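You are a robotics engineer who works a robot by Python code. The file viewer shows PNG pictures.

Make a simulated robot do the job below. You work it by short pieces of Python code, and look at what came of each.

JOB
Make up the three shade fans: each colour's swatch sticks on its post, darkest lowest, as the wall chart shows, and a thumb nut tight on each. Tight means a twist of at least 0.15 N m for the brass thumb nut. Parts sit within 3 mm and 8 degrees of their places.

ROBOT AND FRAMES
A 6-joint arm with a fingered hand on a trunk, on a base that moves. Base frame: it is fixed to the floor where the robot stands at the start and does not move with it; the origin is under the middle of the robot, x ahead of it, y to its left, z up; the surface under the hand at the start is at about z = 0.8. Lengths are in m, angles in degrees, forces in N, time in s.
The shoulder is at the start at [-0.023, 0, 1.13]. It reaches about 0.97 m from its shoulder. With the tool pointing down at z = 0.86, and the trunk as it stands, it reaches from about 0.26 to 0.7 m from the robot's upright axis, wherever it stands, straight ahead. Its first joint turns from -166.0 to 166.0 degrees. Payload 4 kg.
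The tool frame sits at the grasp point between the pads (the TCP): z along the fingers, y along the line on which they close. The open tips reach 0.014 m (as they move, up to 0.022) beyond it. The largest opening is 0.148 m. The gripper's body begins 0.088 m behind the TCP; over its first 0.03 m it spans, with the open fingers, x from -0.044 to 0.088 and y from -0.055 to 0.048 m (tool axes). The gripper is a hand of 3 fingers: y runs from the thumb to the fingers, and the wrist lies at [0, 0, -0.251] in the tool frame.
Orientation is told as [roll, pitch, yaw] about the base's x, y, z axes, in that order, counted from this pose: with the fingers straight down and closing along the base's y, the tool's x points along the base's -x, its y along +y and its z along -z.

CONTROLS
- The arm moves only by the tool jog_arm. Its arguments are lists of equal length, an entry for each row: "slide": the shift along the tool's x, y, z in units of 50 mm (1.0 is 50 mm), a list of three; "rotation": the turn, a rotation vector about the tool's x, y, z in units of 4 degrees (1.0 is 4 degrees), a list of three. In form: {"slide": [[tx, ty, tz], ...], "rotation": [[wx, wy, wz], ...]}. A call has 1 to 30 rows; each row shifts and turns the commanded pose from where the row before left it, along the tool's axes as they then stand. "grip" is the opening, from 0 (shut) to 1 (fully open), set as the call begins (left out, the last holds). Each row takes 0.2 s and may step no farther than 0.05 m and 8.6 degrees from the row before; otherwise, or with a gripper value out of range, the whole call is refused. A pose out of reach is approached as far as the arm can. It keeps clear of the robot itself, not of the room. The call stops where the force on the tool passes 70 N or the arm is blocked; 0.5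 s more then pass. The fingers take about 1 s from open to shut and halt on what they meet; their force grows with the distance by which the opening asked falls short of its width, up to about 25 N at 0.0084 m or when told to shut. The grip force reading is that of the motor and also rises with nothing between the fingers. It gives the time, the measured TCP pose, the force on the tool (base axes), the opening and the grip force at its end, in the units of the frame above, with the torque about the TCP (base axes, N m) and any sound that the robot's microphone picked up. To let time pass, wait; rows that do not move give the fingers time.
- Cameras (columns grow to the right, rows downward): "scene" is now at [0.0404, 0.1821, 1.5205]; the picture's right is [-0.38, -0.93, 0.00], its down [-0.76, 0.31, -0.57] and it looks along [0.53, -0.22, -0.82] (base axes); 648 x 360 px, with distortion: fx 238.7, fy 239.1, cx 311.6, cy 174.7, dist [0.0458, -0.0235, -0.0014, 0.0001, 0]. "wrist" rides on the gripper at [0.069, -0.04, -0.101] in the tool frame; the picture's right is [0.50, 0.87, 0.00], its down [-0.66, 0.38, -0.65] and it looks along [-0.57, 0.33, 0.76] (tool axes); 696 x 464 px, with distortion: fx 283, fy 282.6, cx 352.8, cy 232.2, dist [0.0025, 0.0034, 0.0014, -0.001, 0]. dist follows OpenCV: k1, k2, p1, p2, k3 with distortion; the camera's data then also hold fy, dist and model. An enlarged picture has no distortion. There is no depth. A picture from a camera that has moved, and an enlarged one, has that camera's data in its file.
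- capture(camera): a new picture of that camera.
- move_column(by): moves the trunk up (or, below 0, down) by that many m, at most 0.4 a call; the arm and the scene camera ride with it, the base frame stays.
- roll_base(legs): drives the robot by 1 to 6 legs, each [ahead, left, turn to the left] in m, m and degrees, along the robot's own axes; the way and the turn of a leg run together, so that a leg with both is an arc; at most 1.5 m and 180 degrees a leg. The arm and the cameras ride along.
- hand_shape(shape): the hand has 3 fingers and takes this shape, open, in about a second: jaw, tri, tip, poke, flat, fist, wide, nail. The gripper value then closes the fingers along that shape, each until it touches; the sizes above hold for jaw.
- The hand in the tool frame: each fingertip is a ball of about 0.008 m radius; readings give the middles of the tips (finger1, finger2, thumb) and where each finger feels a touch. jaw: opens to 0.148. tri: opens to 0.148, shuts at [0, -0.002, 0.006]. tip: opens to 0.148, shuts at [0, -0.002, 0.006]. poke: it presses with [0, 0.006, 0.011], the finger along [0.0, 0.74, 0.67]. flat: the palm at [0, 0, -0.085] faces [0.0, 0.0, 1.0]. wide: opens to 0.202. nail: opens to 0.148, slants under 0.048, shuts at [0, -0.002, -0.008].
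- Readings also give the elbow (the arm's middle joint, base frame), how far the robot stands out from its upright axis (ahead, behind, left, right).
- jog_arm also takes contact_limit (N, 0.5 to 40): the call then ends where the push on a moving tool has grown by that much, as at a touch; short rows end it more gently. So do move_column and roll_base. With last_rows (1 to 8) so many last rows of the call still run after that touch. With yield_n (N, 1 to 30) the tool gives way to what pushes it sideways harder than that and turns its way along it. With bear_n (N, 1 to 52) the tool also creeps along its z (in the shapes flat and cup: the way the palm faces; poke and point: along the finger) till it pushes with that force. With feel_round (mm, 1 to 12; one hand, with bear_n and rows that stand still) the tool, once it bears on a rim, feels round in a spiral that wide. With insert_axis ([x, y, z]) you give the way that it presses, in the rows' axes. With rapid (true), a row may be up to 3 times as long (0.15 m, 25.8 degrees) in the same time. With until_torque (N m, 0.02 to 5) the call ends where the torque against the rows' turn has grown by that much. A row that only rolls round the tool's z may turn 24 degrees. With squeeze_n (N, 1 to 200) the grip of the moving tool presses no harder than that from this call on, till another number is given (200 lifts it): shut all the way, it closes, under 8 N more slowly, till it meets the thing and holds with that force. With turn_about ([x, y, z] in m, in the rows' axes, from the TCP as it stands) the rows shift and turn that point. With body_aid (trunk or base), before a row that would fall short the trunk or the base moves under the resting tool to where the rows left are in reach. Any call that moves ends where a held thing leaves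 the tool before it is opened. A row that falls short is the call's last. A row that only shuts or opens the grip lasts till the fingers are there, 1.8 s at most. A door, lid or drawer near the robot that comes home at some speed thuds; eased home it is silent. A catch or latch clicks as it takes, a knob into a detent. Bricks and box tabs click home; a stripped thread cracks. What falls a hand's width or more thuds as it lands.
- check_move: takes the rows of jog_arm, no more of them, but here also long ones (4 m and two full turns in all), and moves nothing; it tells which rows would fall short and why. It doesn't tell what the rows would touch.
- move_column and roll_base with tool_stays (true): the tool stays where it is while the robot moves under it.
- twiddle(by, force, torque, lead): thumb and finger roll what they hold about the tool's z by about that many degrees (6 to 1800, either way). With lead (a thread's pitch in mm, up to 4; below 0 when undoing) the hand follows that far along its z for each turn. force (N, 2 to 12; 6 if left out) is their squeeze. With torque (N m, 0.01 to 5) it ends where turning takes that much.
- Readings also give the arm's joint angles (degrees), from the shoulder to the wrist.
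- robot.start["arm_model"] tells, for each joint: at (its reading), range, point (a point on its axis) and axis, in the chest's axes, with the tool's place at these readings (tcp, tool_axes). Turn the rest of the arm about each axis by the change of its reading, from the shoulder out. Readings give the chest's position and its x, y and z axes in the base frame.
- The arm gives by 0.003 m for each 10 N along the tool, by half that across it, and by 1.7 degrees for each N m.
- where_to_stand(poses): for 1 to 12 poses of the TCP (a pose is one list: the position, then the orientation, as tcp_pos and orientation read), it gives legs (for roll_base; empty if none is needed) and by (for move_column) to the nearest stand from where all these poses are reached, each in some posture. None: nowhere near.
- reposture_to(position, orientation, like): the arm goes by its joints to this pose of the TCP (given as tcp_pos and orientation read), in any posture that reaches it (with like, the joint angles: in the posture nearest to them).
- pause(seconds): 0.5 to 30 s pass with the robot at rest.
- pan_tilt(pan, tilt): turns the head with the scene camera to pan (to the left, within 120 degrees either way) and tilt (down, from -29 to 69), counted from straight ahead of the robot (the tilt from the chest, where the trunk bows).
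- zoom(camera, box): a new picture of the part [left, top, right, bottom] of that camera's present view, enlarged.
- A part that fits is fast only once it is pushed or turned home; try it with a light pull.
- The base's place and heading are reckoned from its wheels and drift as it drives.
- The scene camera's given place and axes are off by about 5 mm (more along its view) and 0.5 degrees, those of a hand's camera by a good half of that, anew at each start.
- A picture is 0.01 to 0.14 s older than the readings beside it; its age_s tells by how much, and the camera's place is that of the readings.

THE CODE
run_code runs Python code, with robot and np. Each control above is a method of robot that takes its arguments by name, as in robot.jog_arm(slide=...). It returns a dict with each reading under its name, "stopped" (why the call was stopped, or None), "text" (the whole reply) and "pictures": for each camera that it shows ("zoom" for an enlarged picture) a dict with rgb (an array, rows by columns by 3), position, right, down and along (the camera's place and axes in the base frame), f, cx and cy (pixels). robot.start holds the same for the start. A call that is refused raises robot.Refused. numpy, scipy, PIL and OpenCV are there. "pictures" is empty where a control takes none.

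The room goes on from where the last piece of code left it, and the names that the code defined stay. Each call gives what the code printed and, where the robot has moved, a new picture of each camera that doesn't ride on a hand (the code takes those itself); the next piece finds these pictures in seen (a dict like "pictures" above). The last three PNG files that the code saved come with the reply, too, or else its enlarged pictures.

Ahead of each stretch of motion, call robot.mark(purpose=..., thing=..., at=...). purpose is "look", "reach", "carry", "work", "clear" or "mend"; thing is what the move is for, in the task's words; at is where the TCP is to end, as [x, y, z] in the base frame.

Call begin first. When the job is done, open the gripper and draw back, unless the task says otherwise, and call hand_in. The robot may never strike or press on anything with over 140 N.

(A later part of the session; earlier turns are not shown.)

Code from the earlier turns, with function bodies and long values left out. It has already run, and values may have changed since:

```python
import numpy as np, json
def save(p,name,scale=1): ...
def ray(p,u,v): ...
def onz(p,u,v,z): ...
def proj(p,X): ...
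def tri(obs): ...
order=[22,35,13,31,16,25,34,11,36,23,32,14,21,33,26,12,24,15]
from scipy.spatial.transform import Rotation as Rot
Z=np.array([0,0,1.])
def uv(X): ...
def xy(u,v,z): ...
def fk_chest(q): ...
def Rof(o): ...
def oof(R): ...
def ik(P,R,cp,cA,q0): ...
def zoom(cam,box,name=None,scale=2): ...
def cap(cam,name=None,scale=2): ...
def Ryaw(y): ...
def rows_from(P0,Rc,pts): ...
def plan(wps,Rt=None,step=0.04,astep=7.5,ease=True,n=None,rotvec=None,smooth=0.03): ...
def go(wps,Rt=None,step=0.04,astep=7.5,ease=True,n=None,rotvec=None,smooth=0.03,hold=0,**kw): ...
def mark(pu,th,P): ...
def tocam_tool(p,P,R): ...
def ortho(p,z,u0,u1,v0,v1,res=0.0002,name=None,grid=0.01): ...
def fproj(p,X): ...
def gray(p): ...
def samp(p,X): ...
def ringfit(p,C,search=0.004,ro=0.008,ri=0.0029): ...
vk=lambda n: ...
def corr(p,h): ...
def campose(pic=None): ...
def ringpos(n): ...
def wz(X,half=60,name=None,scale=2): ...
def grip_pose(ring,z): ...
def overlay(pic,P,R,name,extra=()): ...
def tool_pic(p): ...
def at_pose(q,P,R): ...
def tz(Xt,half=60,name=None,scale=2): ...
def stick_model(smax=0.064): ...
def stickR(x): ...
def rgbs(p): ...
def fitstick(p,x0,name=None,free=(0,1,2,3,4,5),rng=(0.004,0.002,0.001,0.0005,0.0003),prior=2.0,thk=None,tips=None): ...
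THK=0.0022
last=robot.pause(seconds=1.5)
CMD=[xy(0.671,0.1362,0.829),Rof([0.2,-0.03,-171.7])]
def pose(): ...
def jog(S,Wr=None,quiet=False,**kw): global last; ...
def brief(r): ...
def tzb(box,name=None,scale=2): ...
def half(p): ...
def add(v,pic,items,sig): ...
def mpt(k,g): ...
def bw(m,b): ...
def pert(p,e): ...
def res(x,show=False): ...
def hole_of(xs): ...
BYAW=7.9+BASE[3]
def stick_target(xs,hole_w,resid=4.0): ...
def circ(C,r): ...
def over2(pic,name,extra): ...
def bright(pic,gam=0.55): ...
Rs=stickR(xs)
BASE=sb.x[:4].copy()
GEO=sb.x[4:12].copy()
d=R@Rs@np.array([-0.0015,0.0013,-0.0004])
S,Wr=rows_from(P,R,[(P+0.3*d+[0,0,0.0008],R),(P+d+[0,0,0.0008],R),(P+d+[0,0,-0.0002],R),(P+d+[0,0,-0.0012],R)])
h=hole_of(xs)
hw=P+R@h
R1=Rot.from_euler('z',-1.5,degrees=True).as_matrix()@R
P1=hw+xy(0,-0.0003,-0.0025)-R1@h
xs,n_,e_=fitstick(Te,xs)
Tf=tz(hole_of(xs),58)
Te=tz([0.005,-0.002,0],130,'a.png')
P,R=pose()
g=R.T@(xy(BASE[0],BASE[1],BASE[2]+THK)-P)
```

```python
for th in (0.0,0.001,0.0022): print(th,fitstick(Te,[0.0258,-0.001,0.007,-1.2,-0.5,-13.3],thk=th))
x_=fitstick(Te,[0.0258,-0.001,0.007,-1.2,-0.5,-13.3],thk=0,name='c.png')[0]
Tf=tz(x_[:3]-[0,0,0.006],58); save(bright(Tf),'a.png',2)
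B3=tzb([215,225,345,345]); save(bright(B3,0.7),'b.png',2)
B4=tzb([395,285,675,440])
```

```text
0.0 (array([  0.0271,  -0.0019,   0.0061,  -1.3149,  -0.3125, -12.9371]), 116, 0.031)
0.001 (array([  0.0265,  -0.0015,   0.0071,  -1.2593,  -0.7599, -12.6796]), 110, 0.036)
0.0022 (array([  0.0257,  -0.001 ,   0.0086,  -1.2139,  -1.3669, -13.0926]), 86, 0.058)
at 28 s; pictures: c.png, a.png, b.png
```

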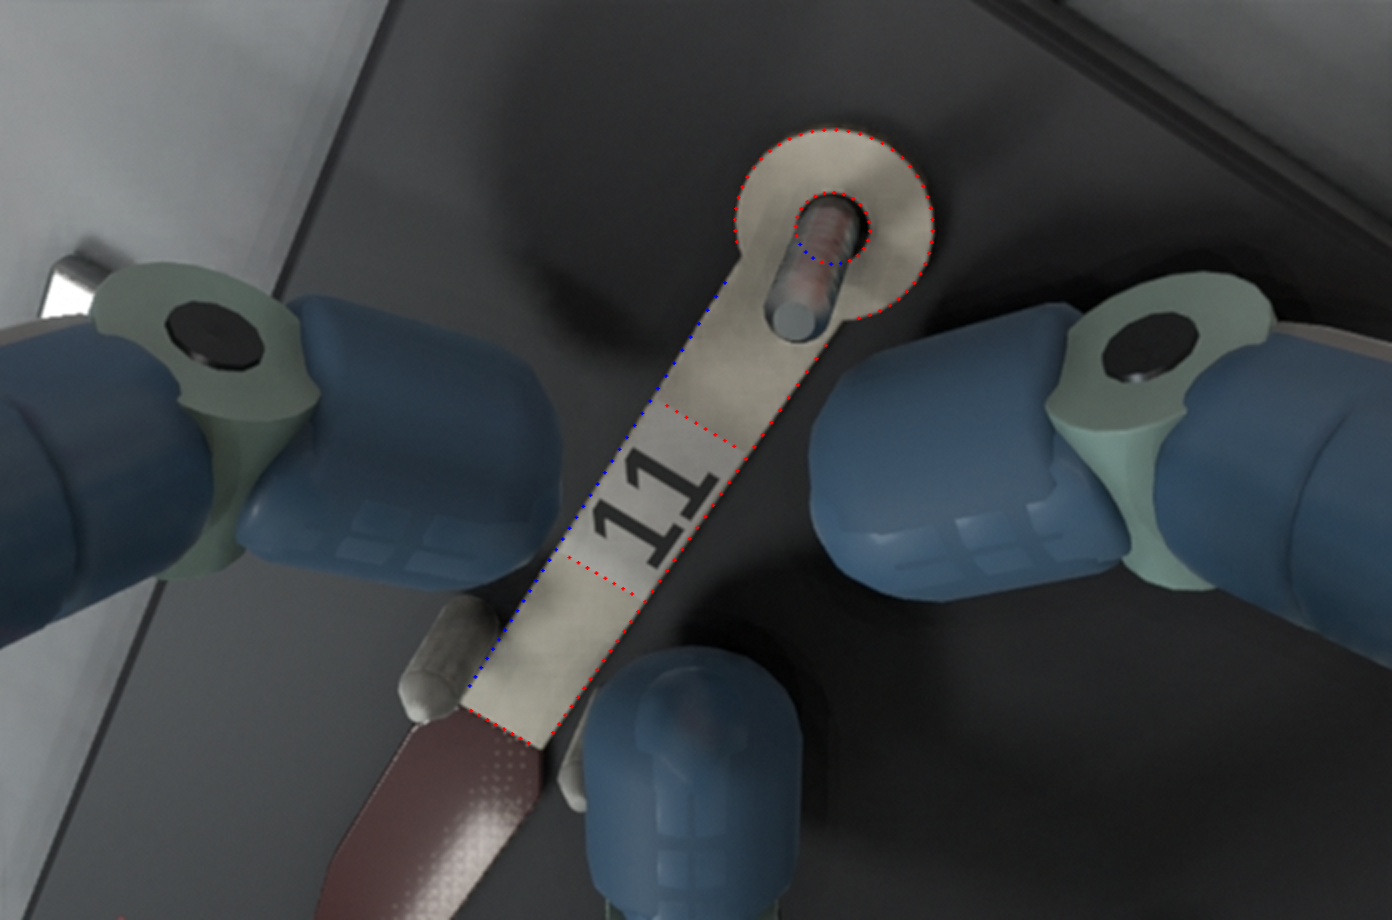

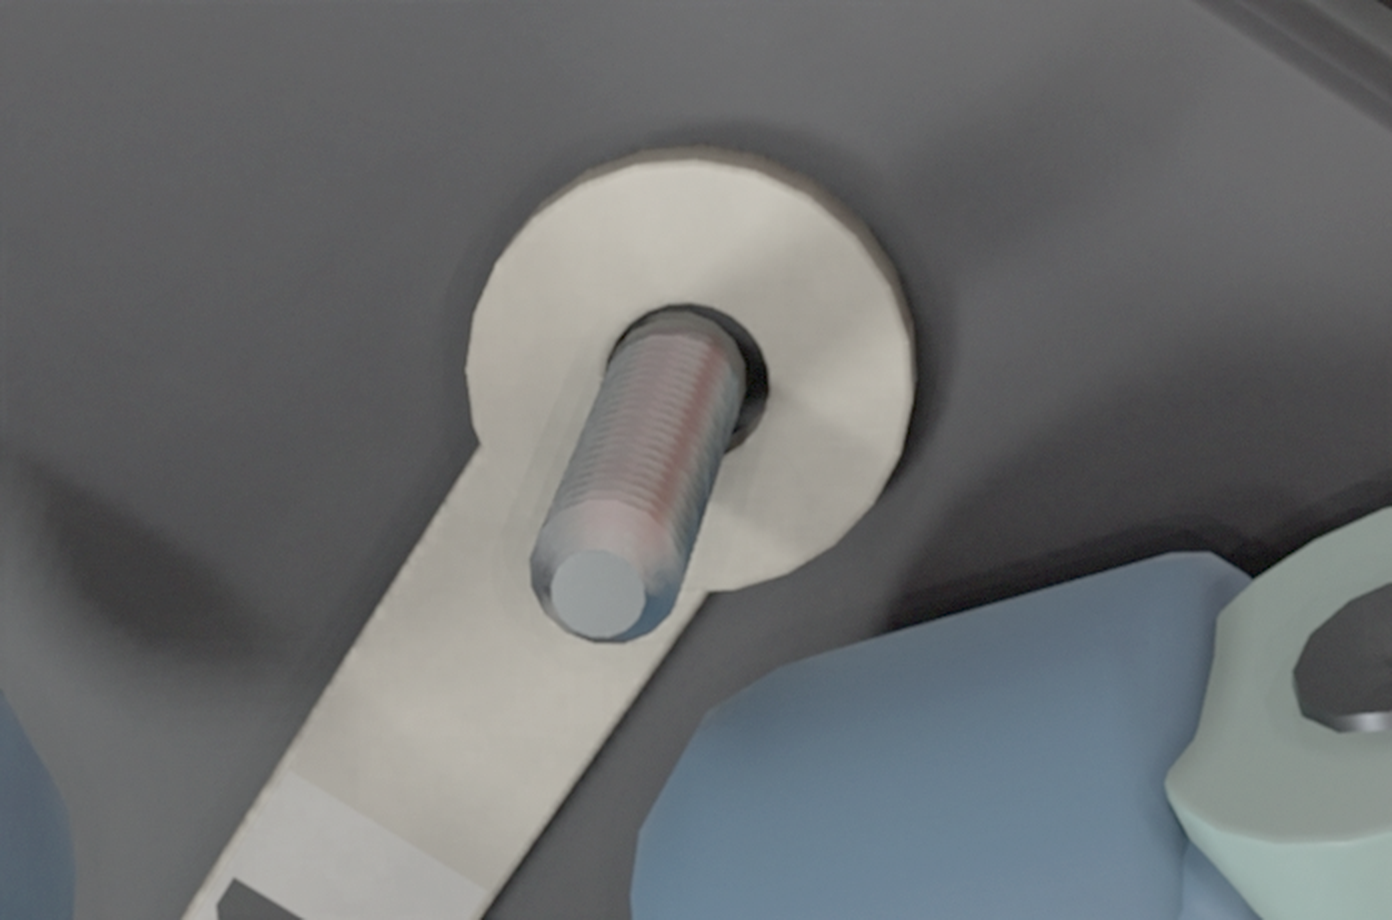

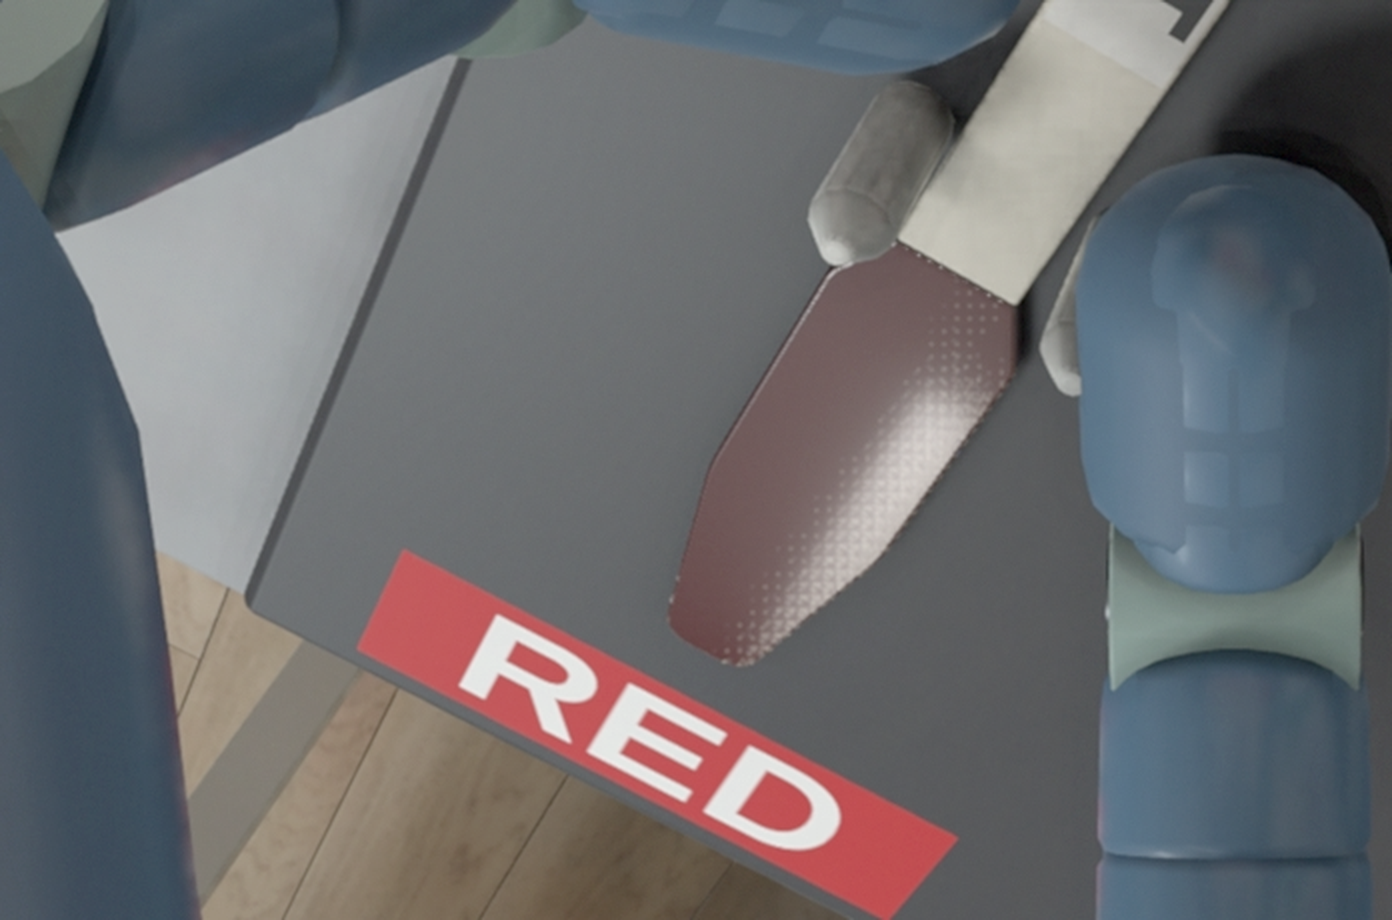

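```python
P,R=pose(); Rm=Rof([-13.4,0.4,-173.7]); print(oof(R))
def inter(p,px,X0,n):
    o,d=ray(p,px[0]/2-0.25,px[1]/2-0.25); return o+d*((X0-o)@n)/(d@n)
for Rr in (R,Rm):
    up=Rr.T@Z
    a=inter(Tf,(678,376),x_[:3],up)
    o,d=ray(Tf,598/2-0.25,594/2-0.25)
    A=np.stack([up,-d],1); t=np.linalg.lstsq(A,o-a,rcond=None)[0]
    print('axis',a,'height over stick top',t[0],'miss',np.linalg.norm(A@t-(o-a)),'top cmd',uv(P+Rr@(a+up*t[0])))
    for k,px in {'bl':(404,549),'fl':(357,648),'br':(958,839)}.items():
        print(k,uv(Rr@(inter(B3,px,x_[:3]-up*0.002,up)-a)))
print(GEO)
```

```text
[ -13.4189    0.0251 -173.7173]
axis [ 0.0272 -0.0023  0.0062] height over stick top 0.018827907805927892 miss 4.1176130563911753e-05 top cmd [ 0.4833 -0.4884  0.8324]
bl [-0.1312  0.0273 -0.002 ]
fl [-0.1486  0.0273 -0.002 ]
br [-0.1312 -0.0294 -0.002 ]
axis [ 0.0272 -0.0023  0.0062] height over stick top 0.019077417097884224 miss 4.866966739818728e-06 top cmd [ 0.4833 -0.4884  0.8328]
bl [-0.1299  0.0271 -0.002 ]
fl [-0.147   0.0271 -0.002 ]
br [-0.1299 -0.0291 -0.002 ]
[0.0743 0.0189 0.0555 0.0087 0.0154 0.1441 0.1275 0.0277]
at 28 s; pictures: none, as the robot has not moved
```

```python
S0=0.026; Y0=-0.0039
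RG=Ryaw(-171.75)
RING={n:ringpos(n)+xy(-0.0008,-0.0012,0) for n in order}
def hover_pose(n,h=0.011):
    P=RING[n]-RG@np.array([S0,Y0,0]); P[2]=RING[n][2]-0.0022+h; return P
def fetch(n,prev=None):
    P,R=pose(); a=uv(P); Ph=hover_pose(n); b=uv(Ph)
    wps=[xy(a[0],a[1],0.858),xy(0.478,-0.29,0.868)]
    if b[1]>0.0: wps.append(xy(0.62,-0.03 if b[1]<0.2 else 0.05,0.872))
    wps+=[xy(b[0]-0.002,b[1]-0.004,0.858),Ph]
    mark('reach','swatch stick %d'%n,Ph)
    go(wps,RG,step=0.048,smooth=0.05,grip=0.17)
    T=tz([0.005,0,0.005],120)
    x,n_,e_=fitstick(T,[S0,Y0,0.009,0,0,0],'a.png',free=(0,1,2,3))
    print('stick',n,x,n_,e_)
    return x
x=fetch(12)
```

```text
t 31.3 uvz [ 0.672  -0.1031  0.8258] cmd [ 0.6711 -0.1045  0.8257] ori [-0.1, 0.1, -172.1] F [0.5, 0.0, -0.8]  gap 0.0249 gf 0.2 
stick 12 [ 0.0251 -0.0035  0.0093 -0.4027  0.      0.    ] 119 0.035
at 31 s; pictures: scene, a.png
```

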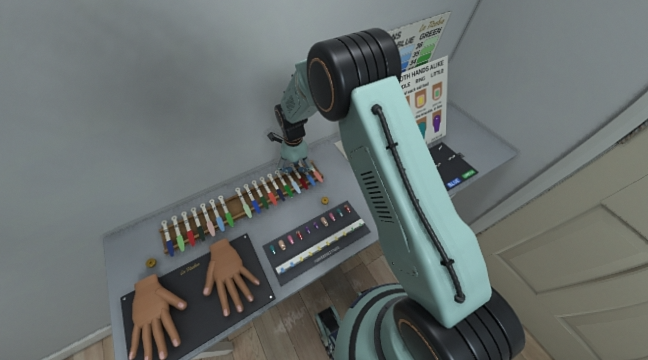

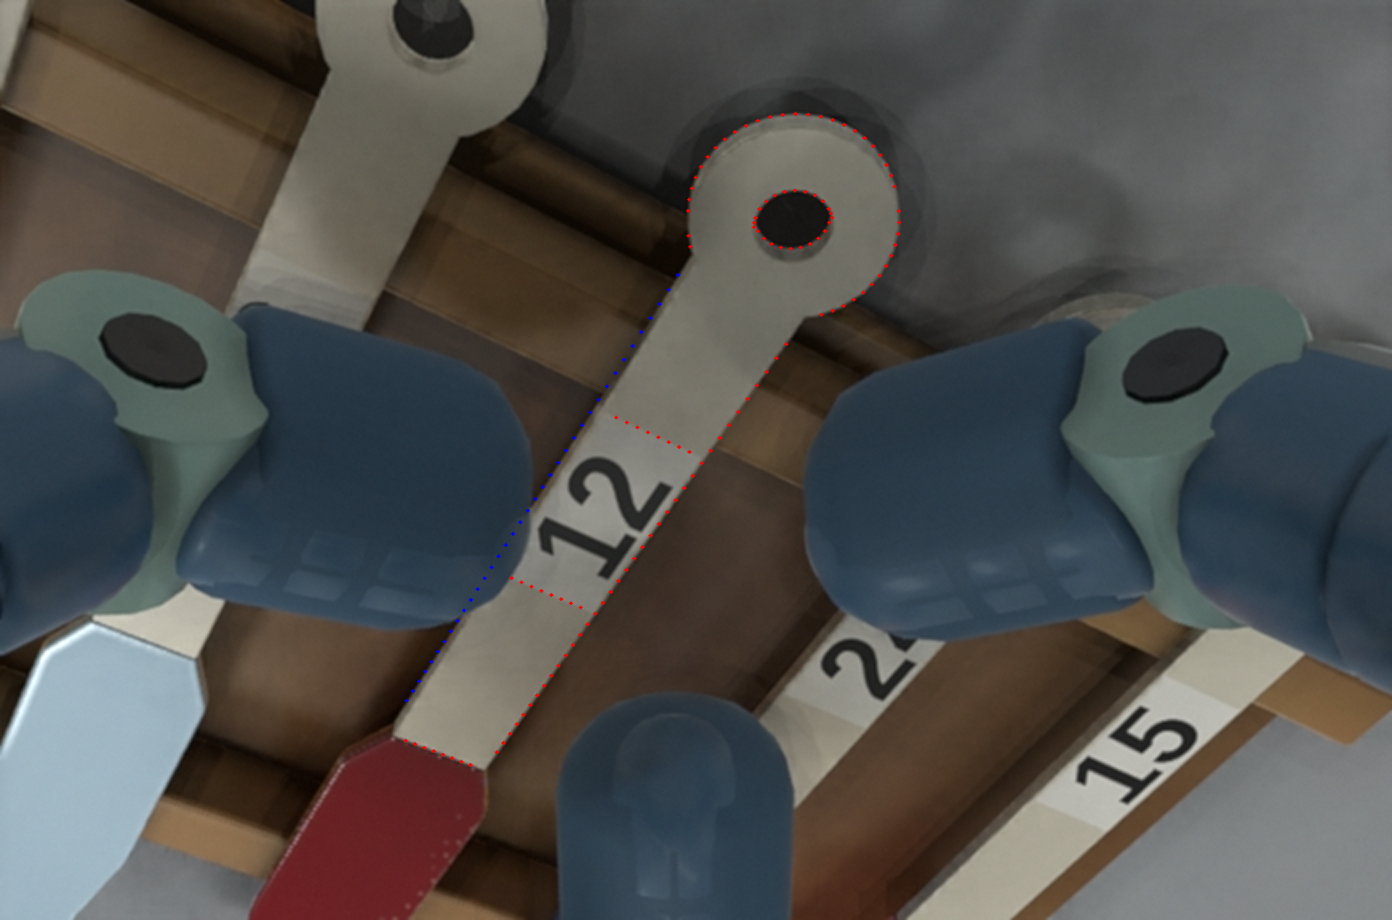

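```python
def descend(n,x,zt=-0.0022):
    P,R=pose()
    R1=R@Rot.from_euler('z',x[3],degrees=True).as_matrix()
    P1=P+R@x[:3]-R1@np.array([S0,Y0,zt])
    mark('reach','swatch stick %d'%n,P1)
    d=P1-P; lat=d.copy(); lat[2]=0
    S,Wr=rows_from(P,R,[(P+lat+[0,0,d[2]*0.45],R1),(P+lat+[0,0,d[2]*0.85],R1),(P1,R1)])
    jog(S,Wr)
    T=tz([0.005,0,0],120)
    x,n_,e_=fitstick(T,[S0,Y0,zt,0,0,0],'a.png',free=(0,1,2,3))
    print('down',x,n_,e_)
    return x
x=descend(12,x)
```

```text
t 32.4 uvz [ 0.6702 -0.1048  0.816 ] cmd [ 0.6703 -0.1051  0.8142] ori [-0.1, 0.2, -171.5] F [-0.8, 0.0, 0.2]  gap 0.0249 gf 0.0 
down [ 0.0258 -0.0045 -0.0016  0.0768  0.      0.    ] 120 0.031
at 32 s; pictures: scene, a.png
```

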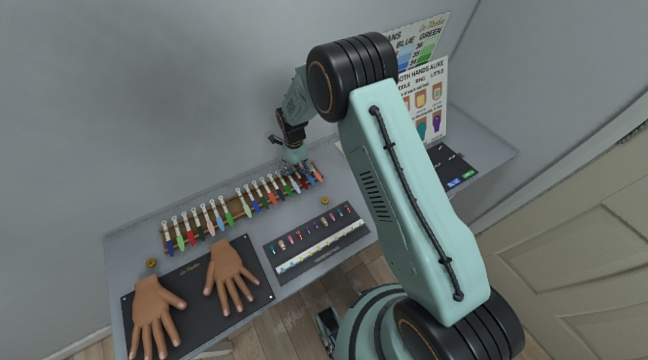

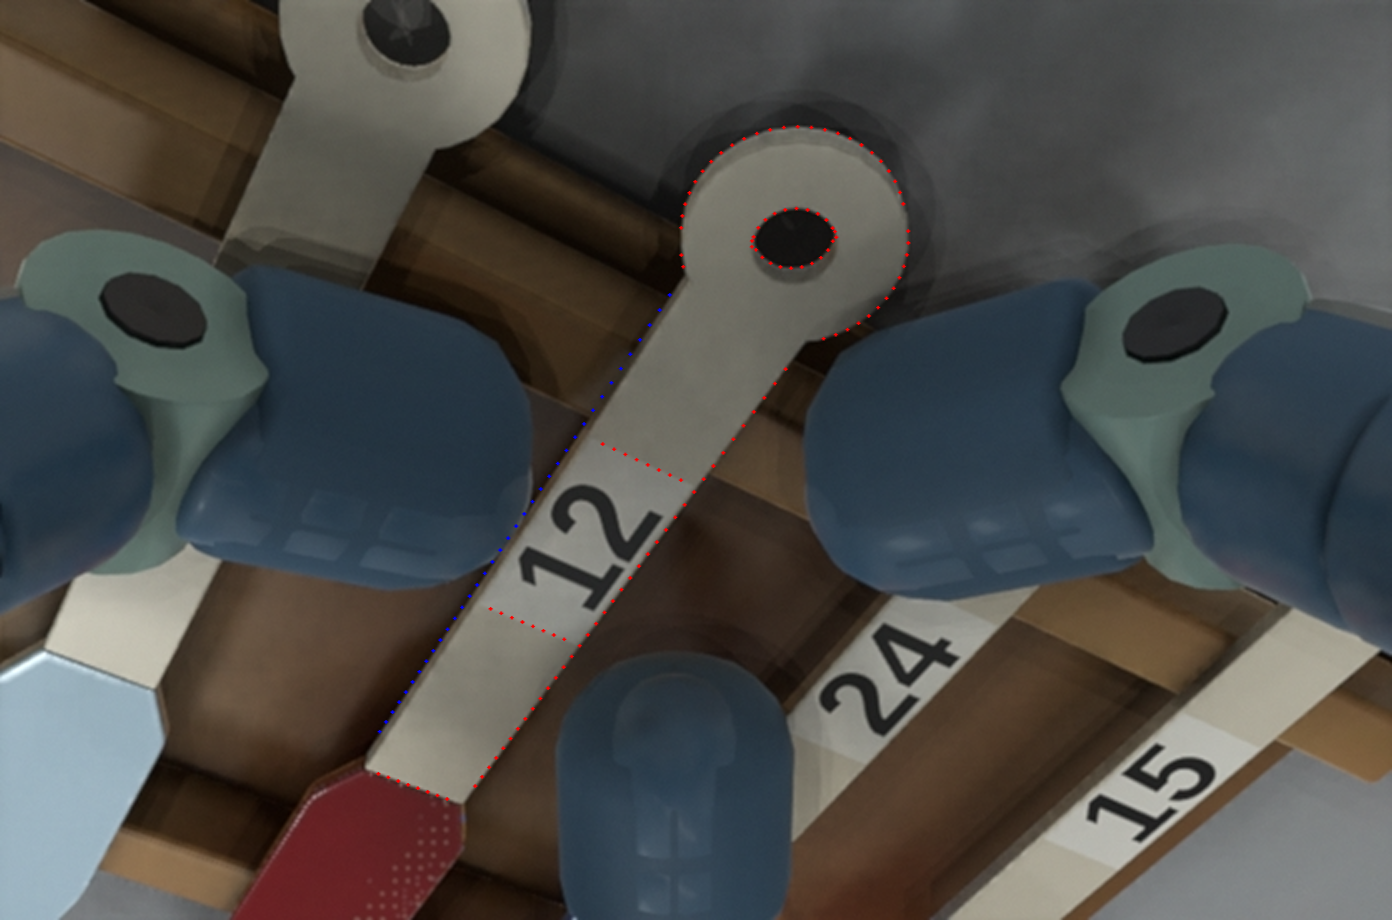

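```python
mark('work','swatch stick 12',CMD[0])
r=jog([[0,0,0.0007/0.05],[0,0,0],[0,0,0]],grip=0.078,squeeze_n=3)
T=tz([0.005,0,0],120)
xs,n_,e_=fitstick(T,[0.0258,-0.004,-0.0022,0,0,0],'a.png'); print(xs,n_,e_); print(last['fingertips'])
```

```text
t 33.9 uvz [ 0.6701 -0.1047  0.8155] cmd [ 0.6703 -0.1051  0.8135] ori [-0.1, 0.2, -171.5] F [-0.6, 0.2, -0.1] [0.32, -0.02, 0.24] gap 0.013 gf 3.1 
   tips [[0.0108, 0.0074, -0.0091], [-0.0101, 0.0059, -0.0086], [-0.0001, -0.0153, -0.0082]] touch [[0.0076, 0.0001, -0.0023], [-0.0076, -0.0003, -0.0019], [-0.0022, -0.0097, -0.0006]]
[ 0.0258 -0.0047 -0.003   0.2004  0.2177 -0.061 ] 91 0.029
[[0.0108, 0.0074, -0.0091], [-0.0101, 0.0059, -0.0086], [-0.0001, -0.0153, -0.0082]]
at 34 s; pictures: scene, a.png
```

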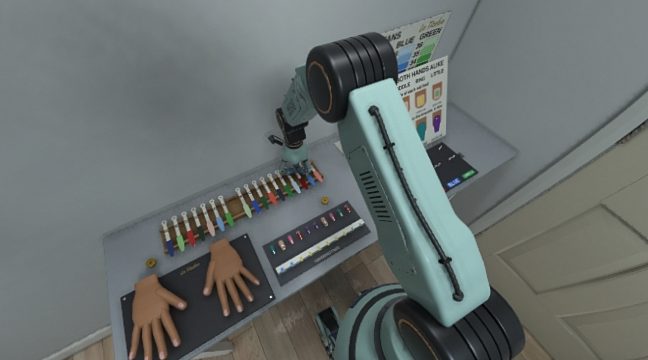

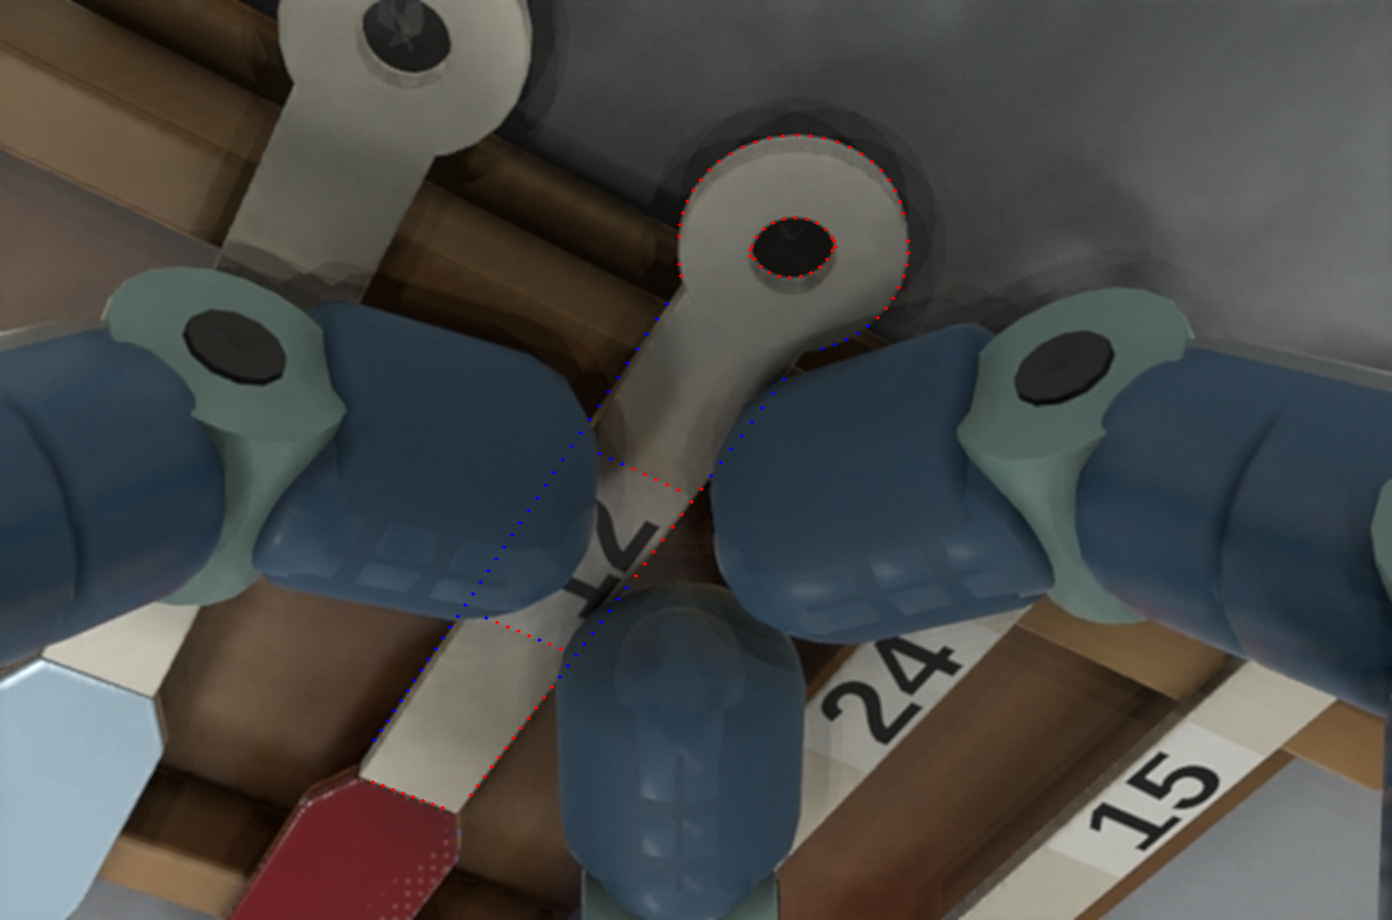

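```python
mark('carry','swatch stick 12',CMD[0]+[0,0,0.02])
r=jog([[0,0,-0.004/0.05],[0,0,-0.008/0.05],[0,0,-0.008/0.05]])
T=tz([0.005,0,0],120)
xs,n_,e_=fitstick(T,xs,'a.png'); print(xs,n_,e_)
```

```text
t 35.0 uvz [ 0.6704 -0.1046  0.8351] cmd [ 0.6703 -0.1051  0.8335] ori [-0.1, 0.2, -171.5] F [-0.3, -0.7, -0.4]  gap 0.0119 gf 1.2 
   tips [[0.0122, 0.0068, -0.0081], [-0.0117, 0.0065, -0.0077], [-0.0001, -0.0153, -0.0082]] touch [[0.0089, 0.0002, -0.0006], [-0.009, 0.0, -0.0009], [-0.0018, -0.0102, -0.001]]
[ 0.0257 -0.0045 -0.0023  0.1676  0.3582  0.3354] 88 0.027
at 35 s; pictures: scene, a.png
```

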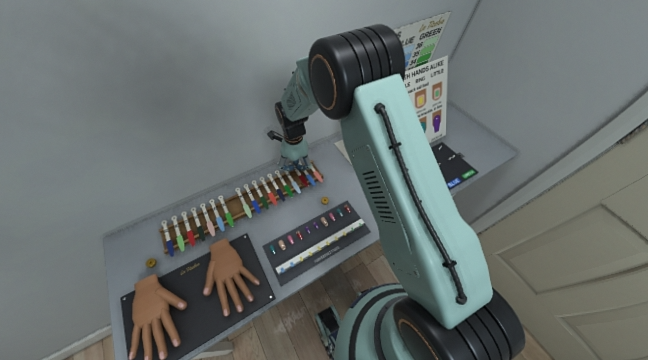

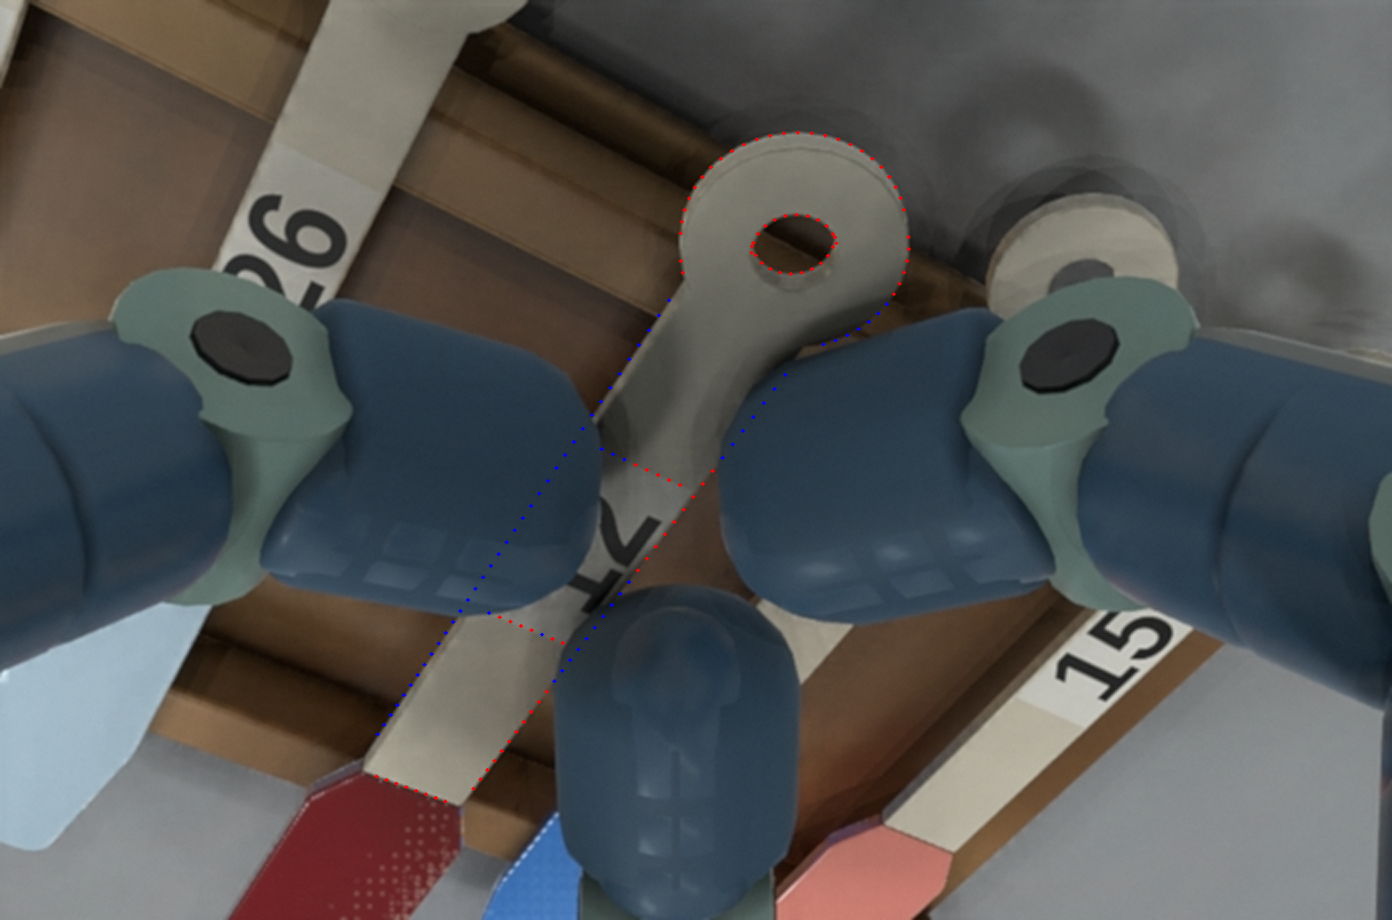

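```python
PW={0:xy(0.4835,-0.4883,0.8315)}
for k in (1,2): PW[k]=PW[0]+0.075*k*np.array([np.sin(np.radians(BYAW)),-np.cos(np.radians(BYAW)),0])
def carry(n,xs,h=0.024):
    k=n//10-1
    P,R=pose(); a=uv(P)
    Pt,Rt=stick_target(xs,PW[k]+[0,0,h]); b=uv(Pt)
    wps=[xy(a[0],a[1],0.862)]
    if a[1]>0.0: wps.append(xy(0.63,-0.04 if a[1]<0.2 else 0.03,0.872))
    wps+=[xy(0.478,-0.28,0.868)]
    wps+=[Pt]
    mark('carry','swatch stick %d'%n,Pt)
    go(wps,Rt,step=0.04,smooth=0.05)
    T=tz([0.005,0,0],120)
    xs,n_,e_=fitstick(T,xs); print('held',xs,n_,e_)
    P,R=pose()
    Tp=tz(R.T@(PW[k]-P),58)
    over2(at_pose(bright(Tp,0.7),P,R),'a.png',[circ(PW[k],0.0015)])
    return xs,Tp
xs,Tp=carry(12,xs)
B5=tzb([380,220,620,380],'b.png')
```

```text
t 38.5 uvz [ 0.456  -0.4915  0.8551] cmd [ 0.4578 -0.493   0.8543] ori [-0.2, 0.2, -171.4] F [-0.9, 0.7, 0.7]  gap 0.012 gf 1.5 
   tips [[0.0098, 0.0077, -0.0094], [-0.01, 0.0065, -0.009], [-0.0001, -0.0153, -0.0082]] touch [[0.0081, 0.0003, -0.0006], [-0.0072, 0.0, -0.0018], [-0.0005, -0.0097, -0.0004]]
held [ 0.0257 -0.0045 -0.0045 -0.1281  3.5818 -1.7608] 88 0.036
at 38 s; pictures: scene, a.png, b.png
```

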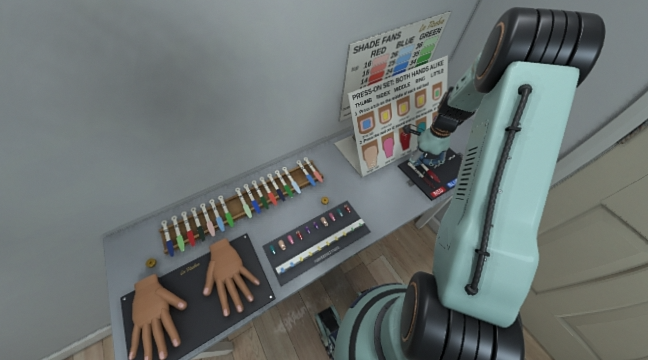

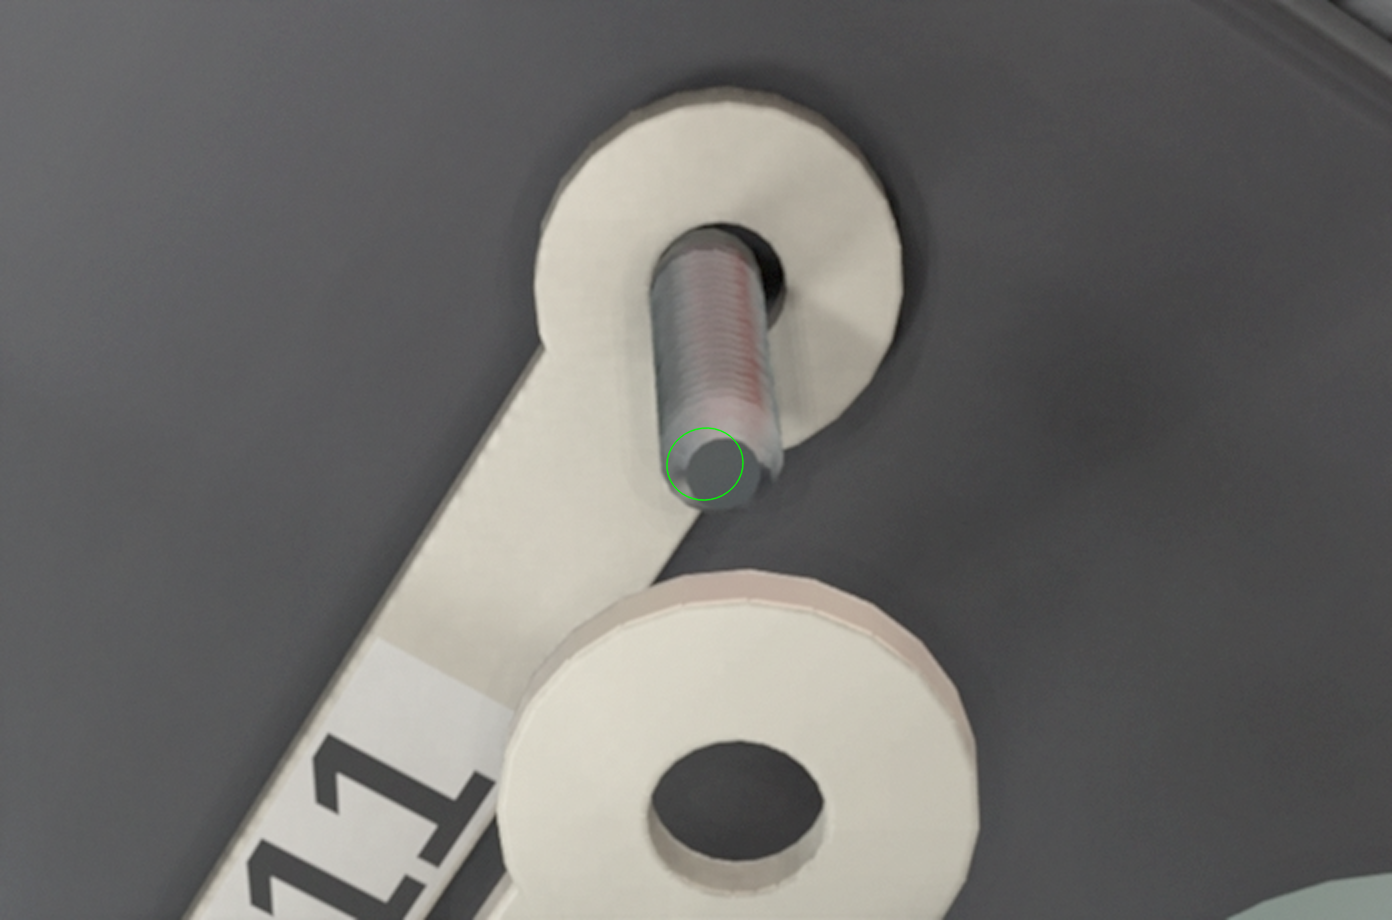

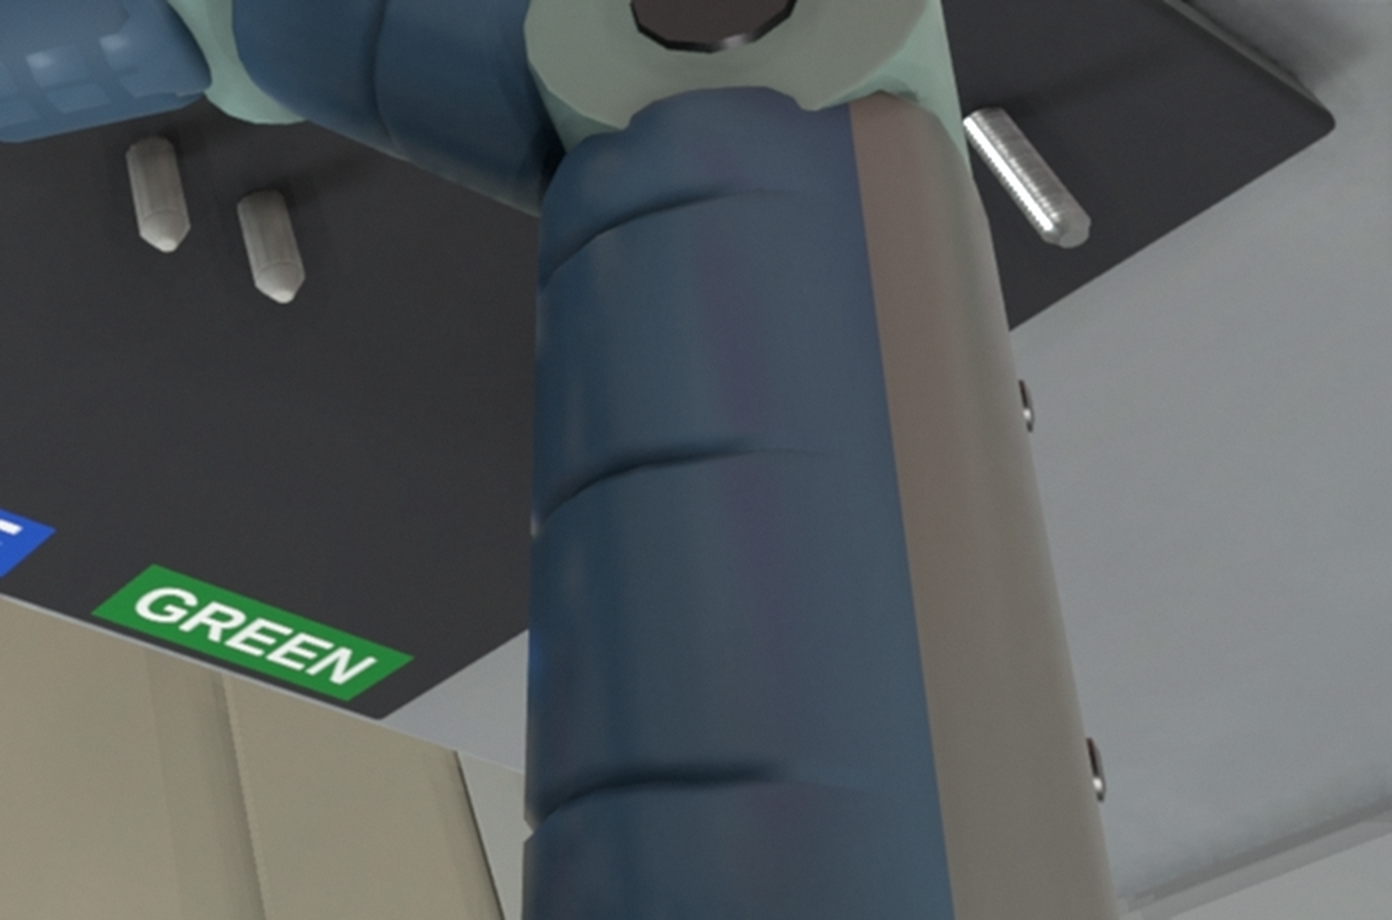

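```python
P,R=pose()
g=R.T@(PW[0]-[0,0,0.0189]-P)
for fr in ((0,1,2,3),):
    xl,n_,e_=fitstick(Tp,[*g,0,0,0],'b.png',free=fr,thk=0); print(g,xl,n_,e_)
up=R.T@Z
pt=inter(Tp,(723,474),xl[:3]+up*0.0189,up); print('post top tool',pt,'cmd',uv(P+R@pt),uv(PW[0]))
print('post axis at ring',inter(Tp,(707,279),xl[:3],up))
```

```text
[ 0.0257 -0.0045  0.0417] [ 0.0261 -0.0032  0.041   4.7289  0.      0.    ] 59 0.027
post top tool [ 0.026  -0.0038  0.0221] cmd [ 0.4838 -0.489   0.8322] [ 0.4835 -0.4883  0.8315]
post axis at ring [ 0.0262 -0.0038  0.041 ]
at 38 s; pictures: b.png
```

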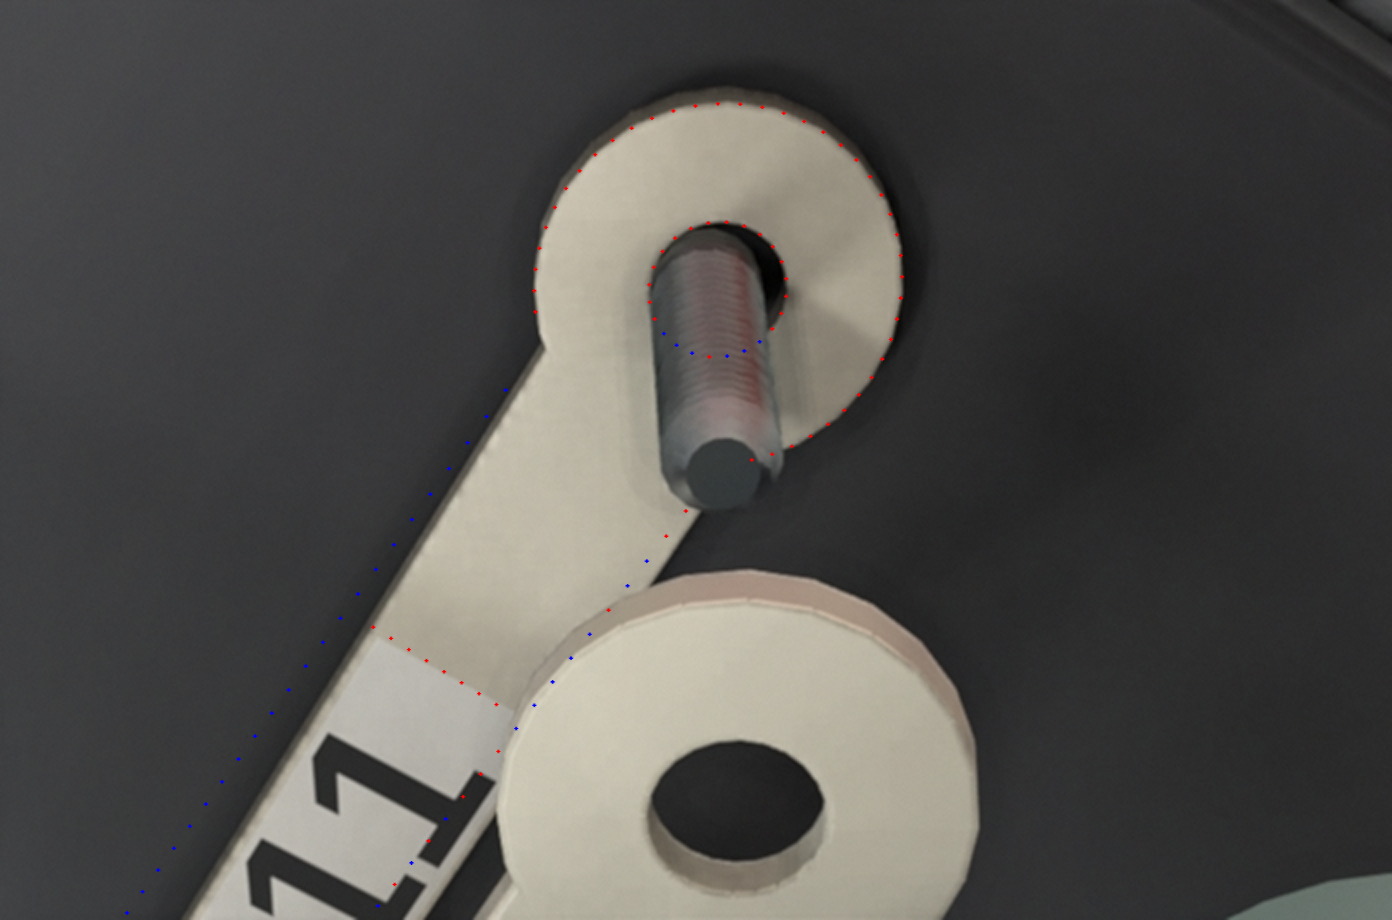

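```python
def stick_target(xs,hole_w,resid=4.0,pres=2.5):
    rr=np.clip(xs[5],-resid,resid); pp=np.clip(xs[4],-pres,pres)
    Rs=Ryaw(BYAW-180)@Rot.from_euler('zyx',[0,pp,rr],degrees=True).as_matrix()
    Rt=Rs@stickR(xs).T
    return hole_w-Rt@hole_of(xs),Rt
def lower_to(n,xs,post,h,rows=4):
    Pt,Rt=stick_target(xs,post+[0,0,h])
    mark('carry','swatch stick %d'%n,Pt)
    P,R=pose(); d=Pt-P; lat=d.copy(); lat[2]=0
    fz={4:[0.3,0.65,0.9,1],3:[0.4,0.8,1],2:[0.5,1]}[rows]
    S,Wr=rows_from(P,R,[(P+lat*min(1,2.2*f)+[0,0,d[2]*f],R@Rot.from_rotvec(Rot.from_matrix(R.T@Rt).as_rotvec()*min(1,2*f)).as_matrix()) for f in fz])
    jog(S,Wr)
    return look_hole(xs,post)
def look_hole(xs,post):
    T=tz([0.005,0,0],120)
    xs,n_,e_=fitstick(T,xs); P,R=pose()
    print('held',xs,n_,e_,'hole-post',uv(P+R@hole_of(xs)-post))
    Tf=tz(hole_of(xs)+[0,0,0.003],58)
    over2(at_pose(bright(Tf,0.5),P,R),'a.png',[circ(post,0.0015)])
    return xs,Tf
POST=xy(0.4837,-0.489,0.832)
xs,Tf=lower_to(12,xs,POST,0.003)
```

```text
t 39.6 uvz [ 0.4574 -0.4936  0.8319] cmd [ 0.4579 -0.4935  0.8321] ori [0.0, -0.4, -172.1] F [-0.3, 1.2, -0.7]  gap 0.0119 gf 0.6 
   tips [[0.0112, 0.0071, -0.0091], [-0.0115, 0.0065, -0.0088], [-0.0001, -0.0153, -0.0082]] touch [[0.0086, 0.0001, -0.001], None, [0.0058, -0.0103, 0.0]]
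held [ 0.0247 -0.0047 -0.0069 -1.904  11.531  -1.3042] 82 0.026 hole-post [-0.0008  0.0002  0.0054]
at 40 s; pictures: scene, a.png
```

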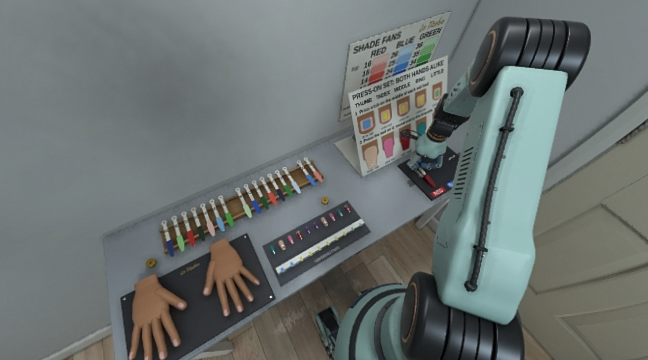

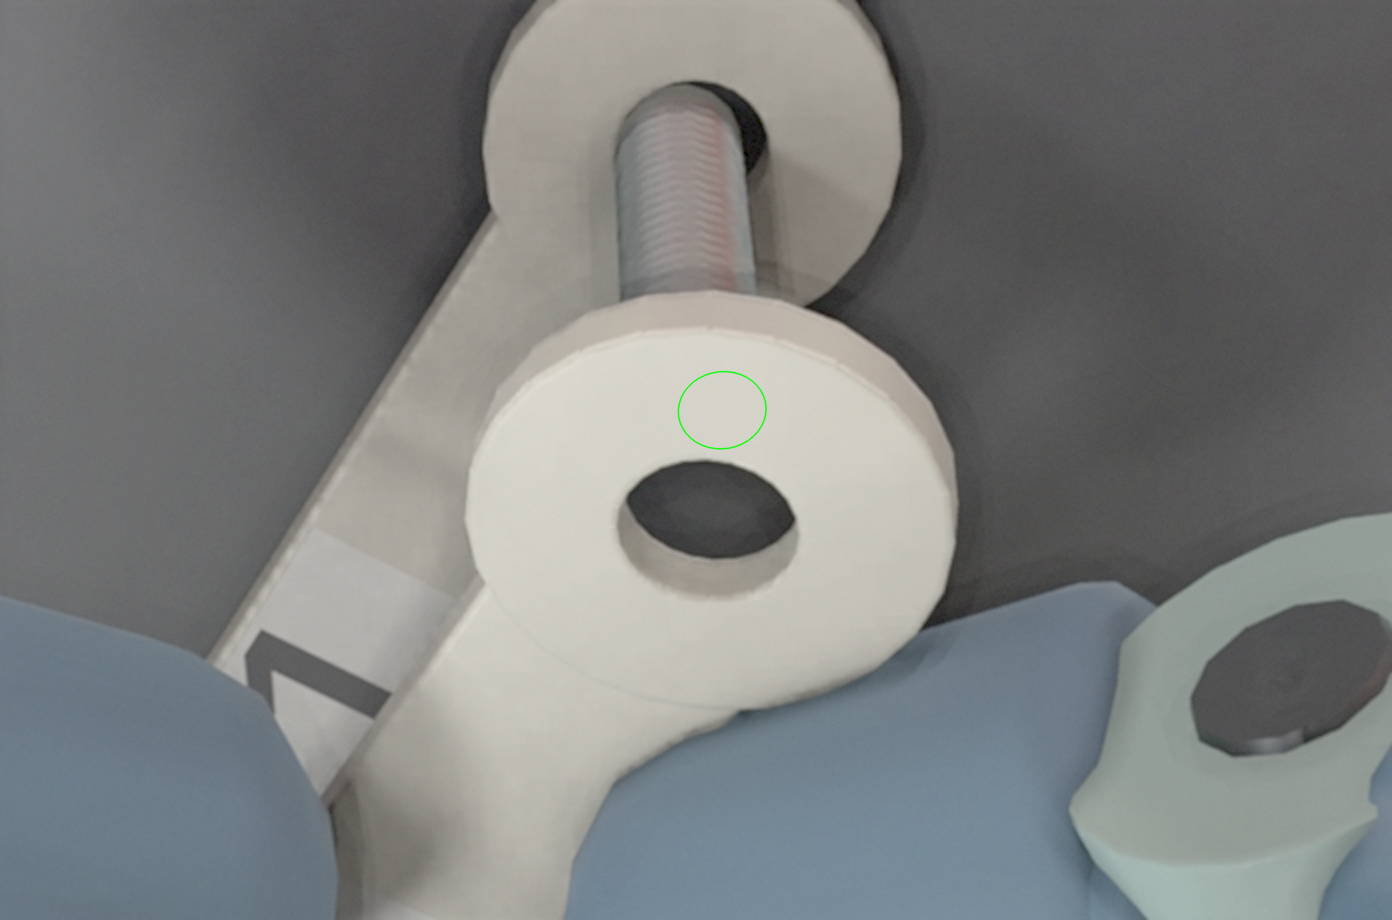

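```python
P,R=pose(); up=R.T@Z
Tg=tz(R.T@(POST-P)+[0,0,0.006],80)
g=R.T@(POST-[0,0,0.0189]-P)
xl,n_,e_=fitstick(Tg,[*g,0,0,0],'b.png',free=(0,1,2),thk=0); print(g,xl,n_,e_)
xl2,n_,e_=fitstick(Tg,[*g,0,0,0],free=(0,1),thk=0); print(xl2,n_,e_)
for z_ in (xl,xl2):
    a=inter(Tf,(680,140),z_[:3],up); pt=a+up*0.0189; print('post top tool',pt,uv(P+R@pt),fproj(Tf,pt)*2, 'hole-post',uv(R@(hole_of(xs)-pt)))
A3=zoom('scene',[400,145,455,190],'c.png')
print(oof(R@stickR(xs)))
```

```text
[ 0.0262 -0.0045  0.0185] [ 0.0259 -0.0049  0.0189  0.      0.      0.    ] 59 0.03
[ 0.026  -0.005   0.0185  0.      0.      0.    ] 55 0.03
post top tool [ 0.0258 -0.0055  0.    ] [ 0.4836 -0.488   0.8316] [694.6587 391.0577] hole-post [-0.0007 -0.0008  0.0059]
post top tool [ 0.026  -0.0056 -0.0004] [ 0.4838 -0.4879  0.832 ] [694.7194 392.0661] hole-post [-0.0009 -0.001   0.0054]
[   1.6709   10.4009 -169.8205]
at 40 s; pictures: b.png, c.png
```

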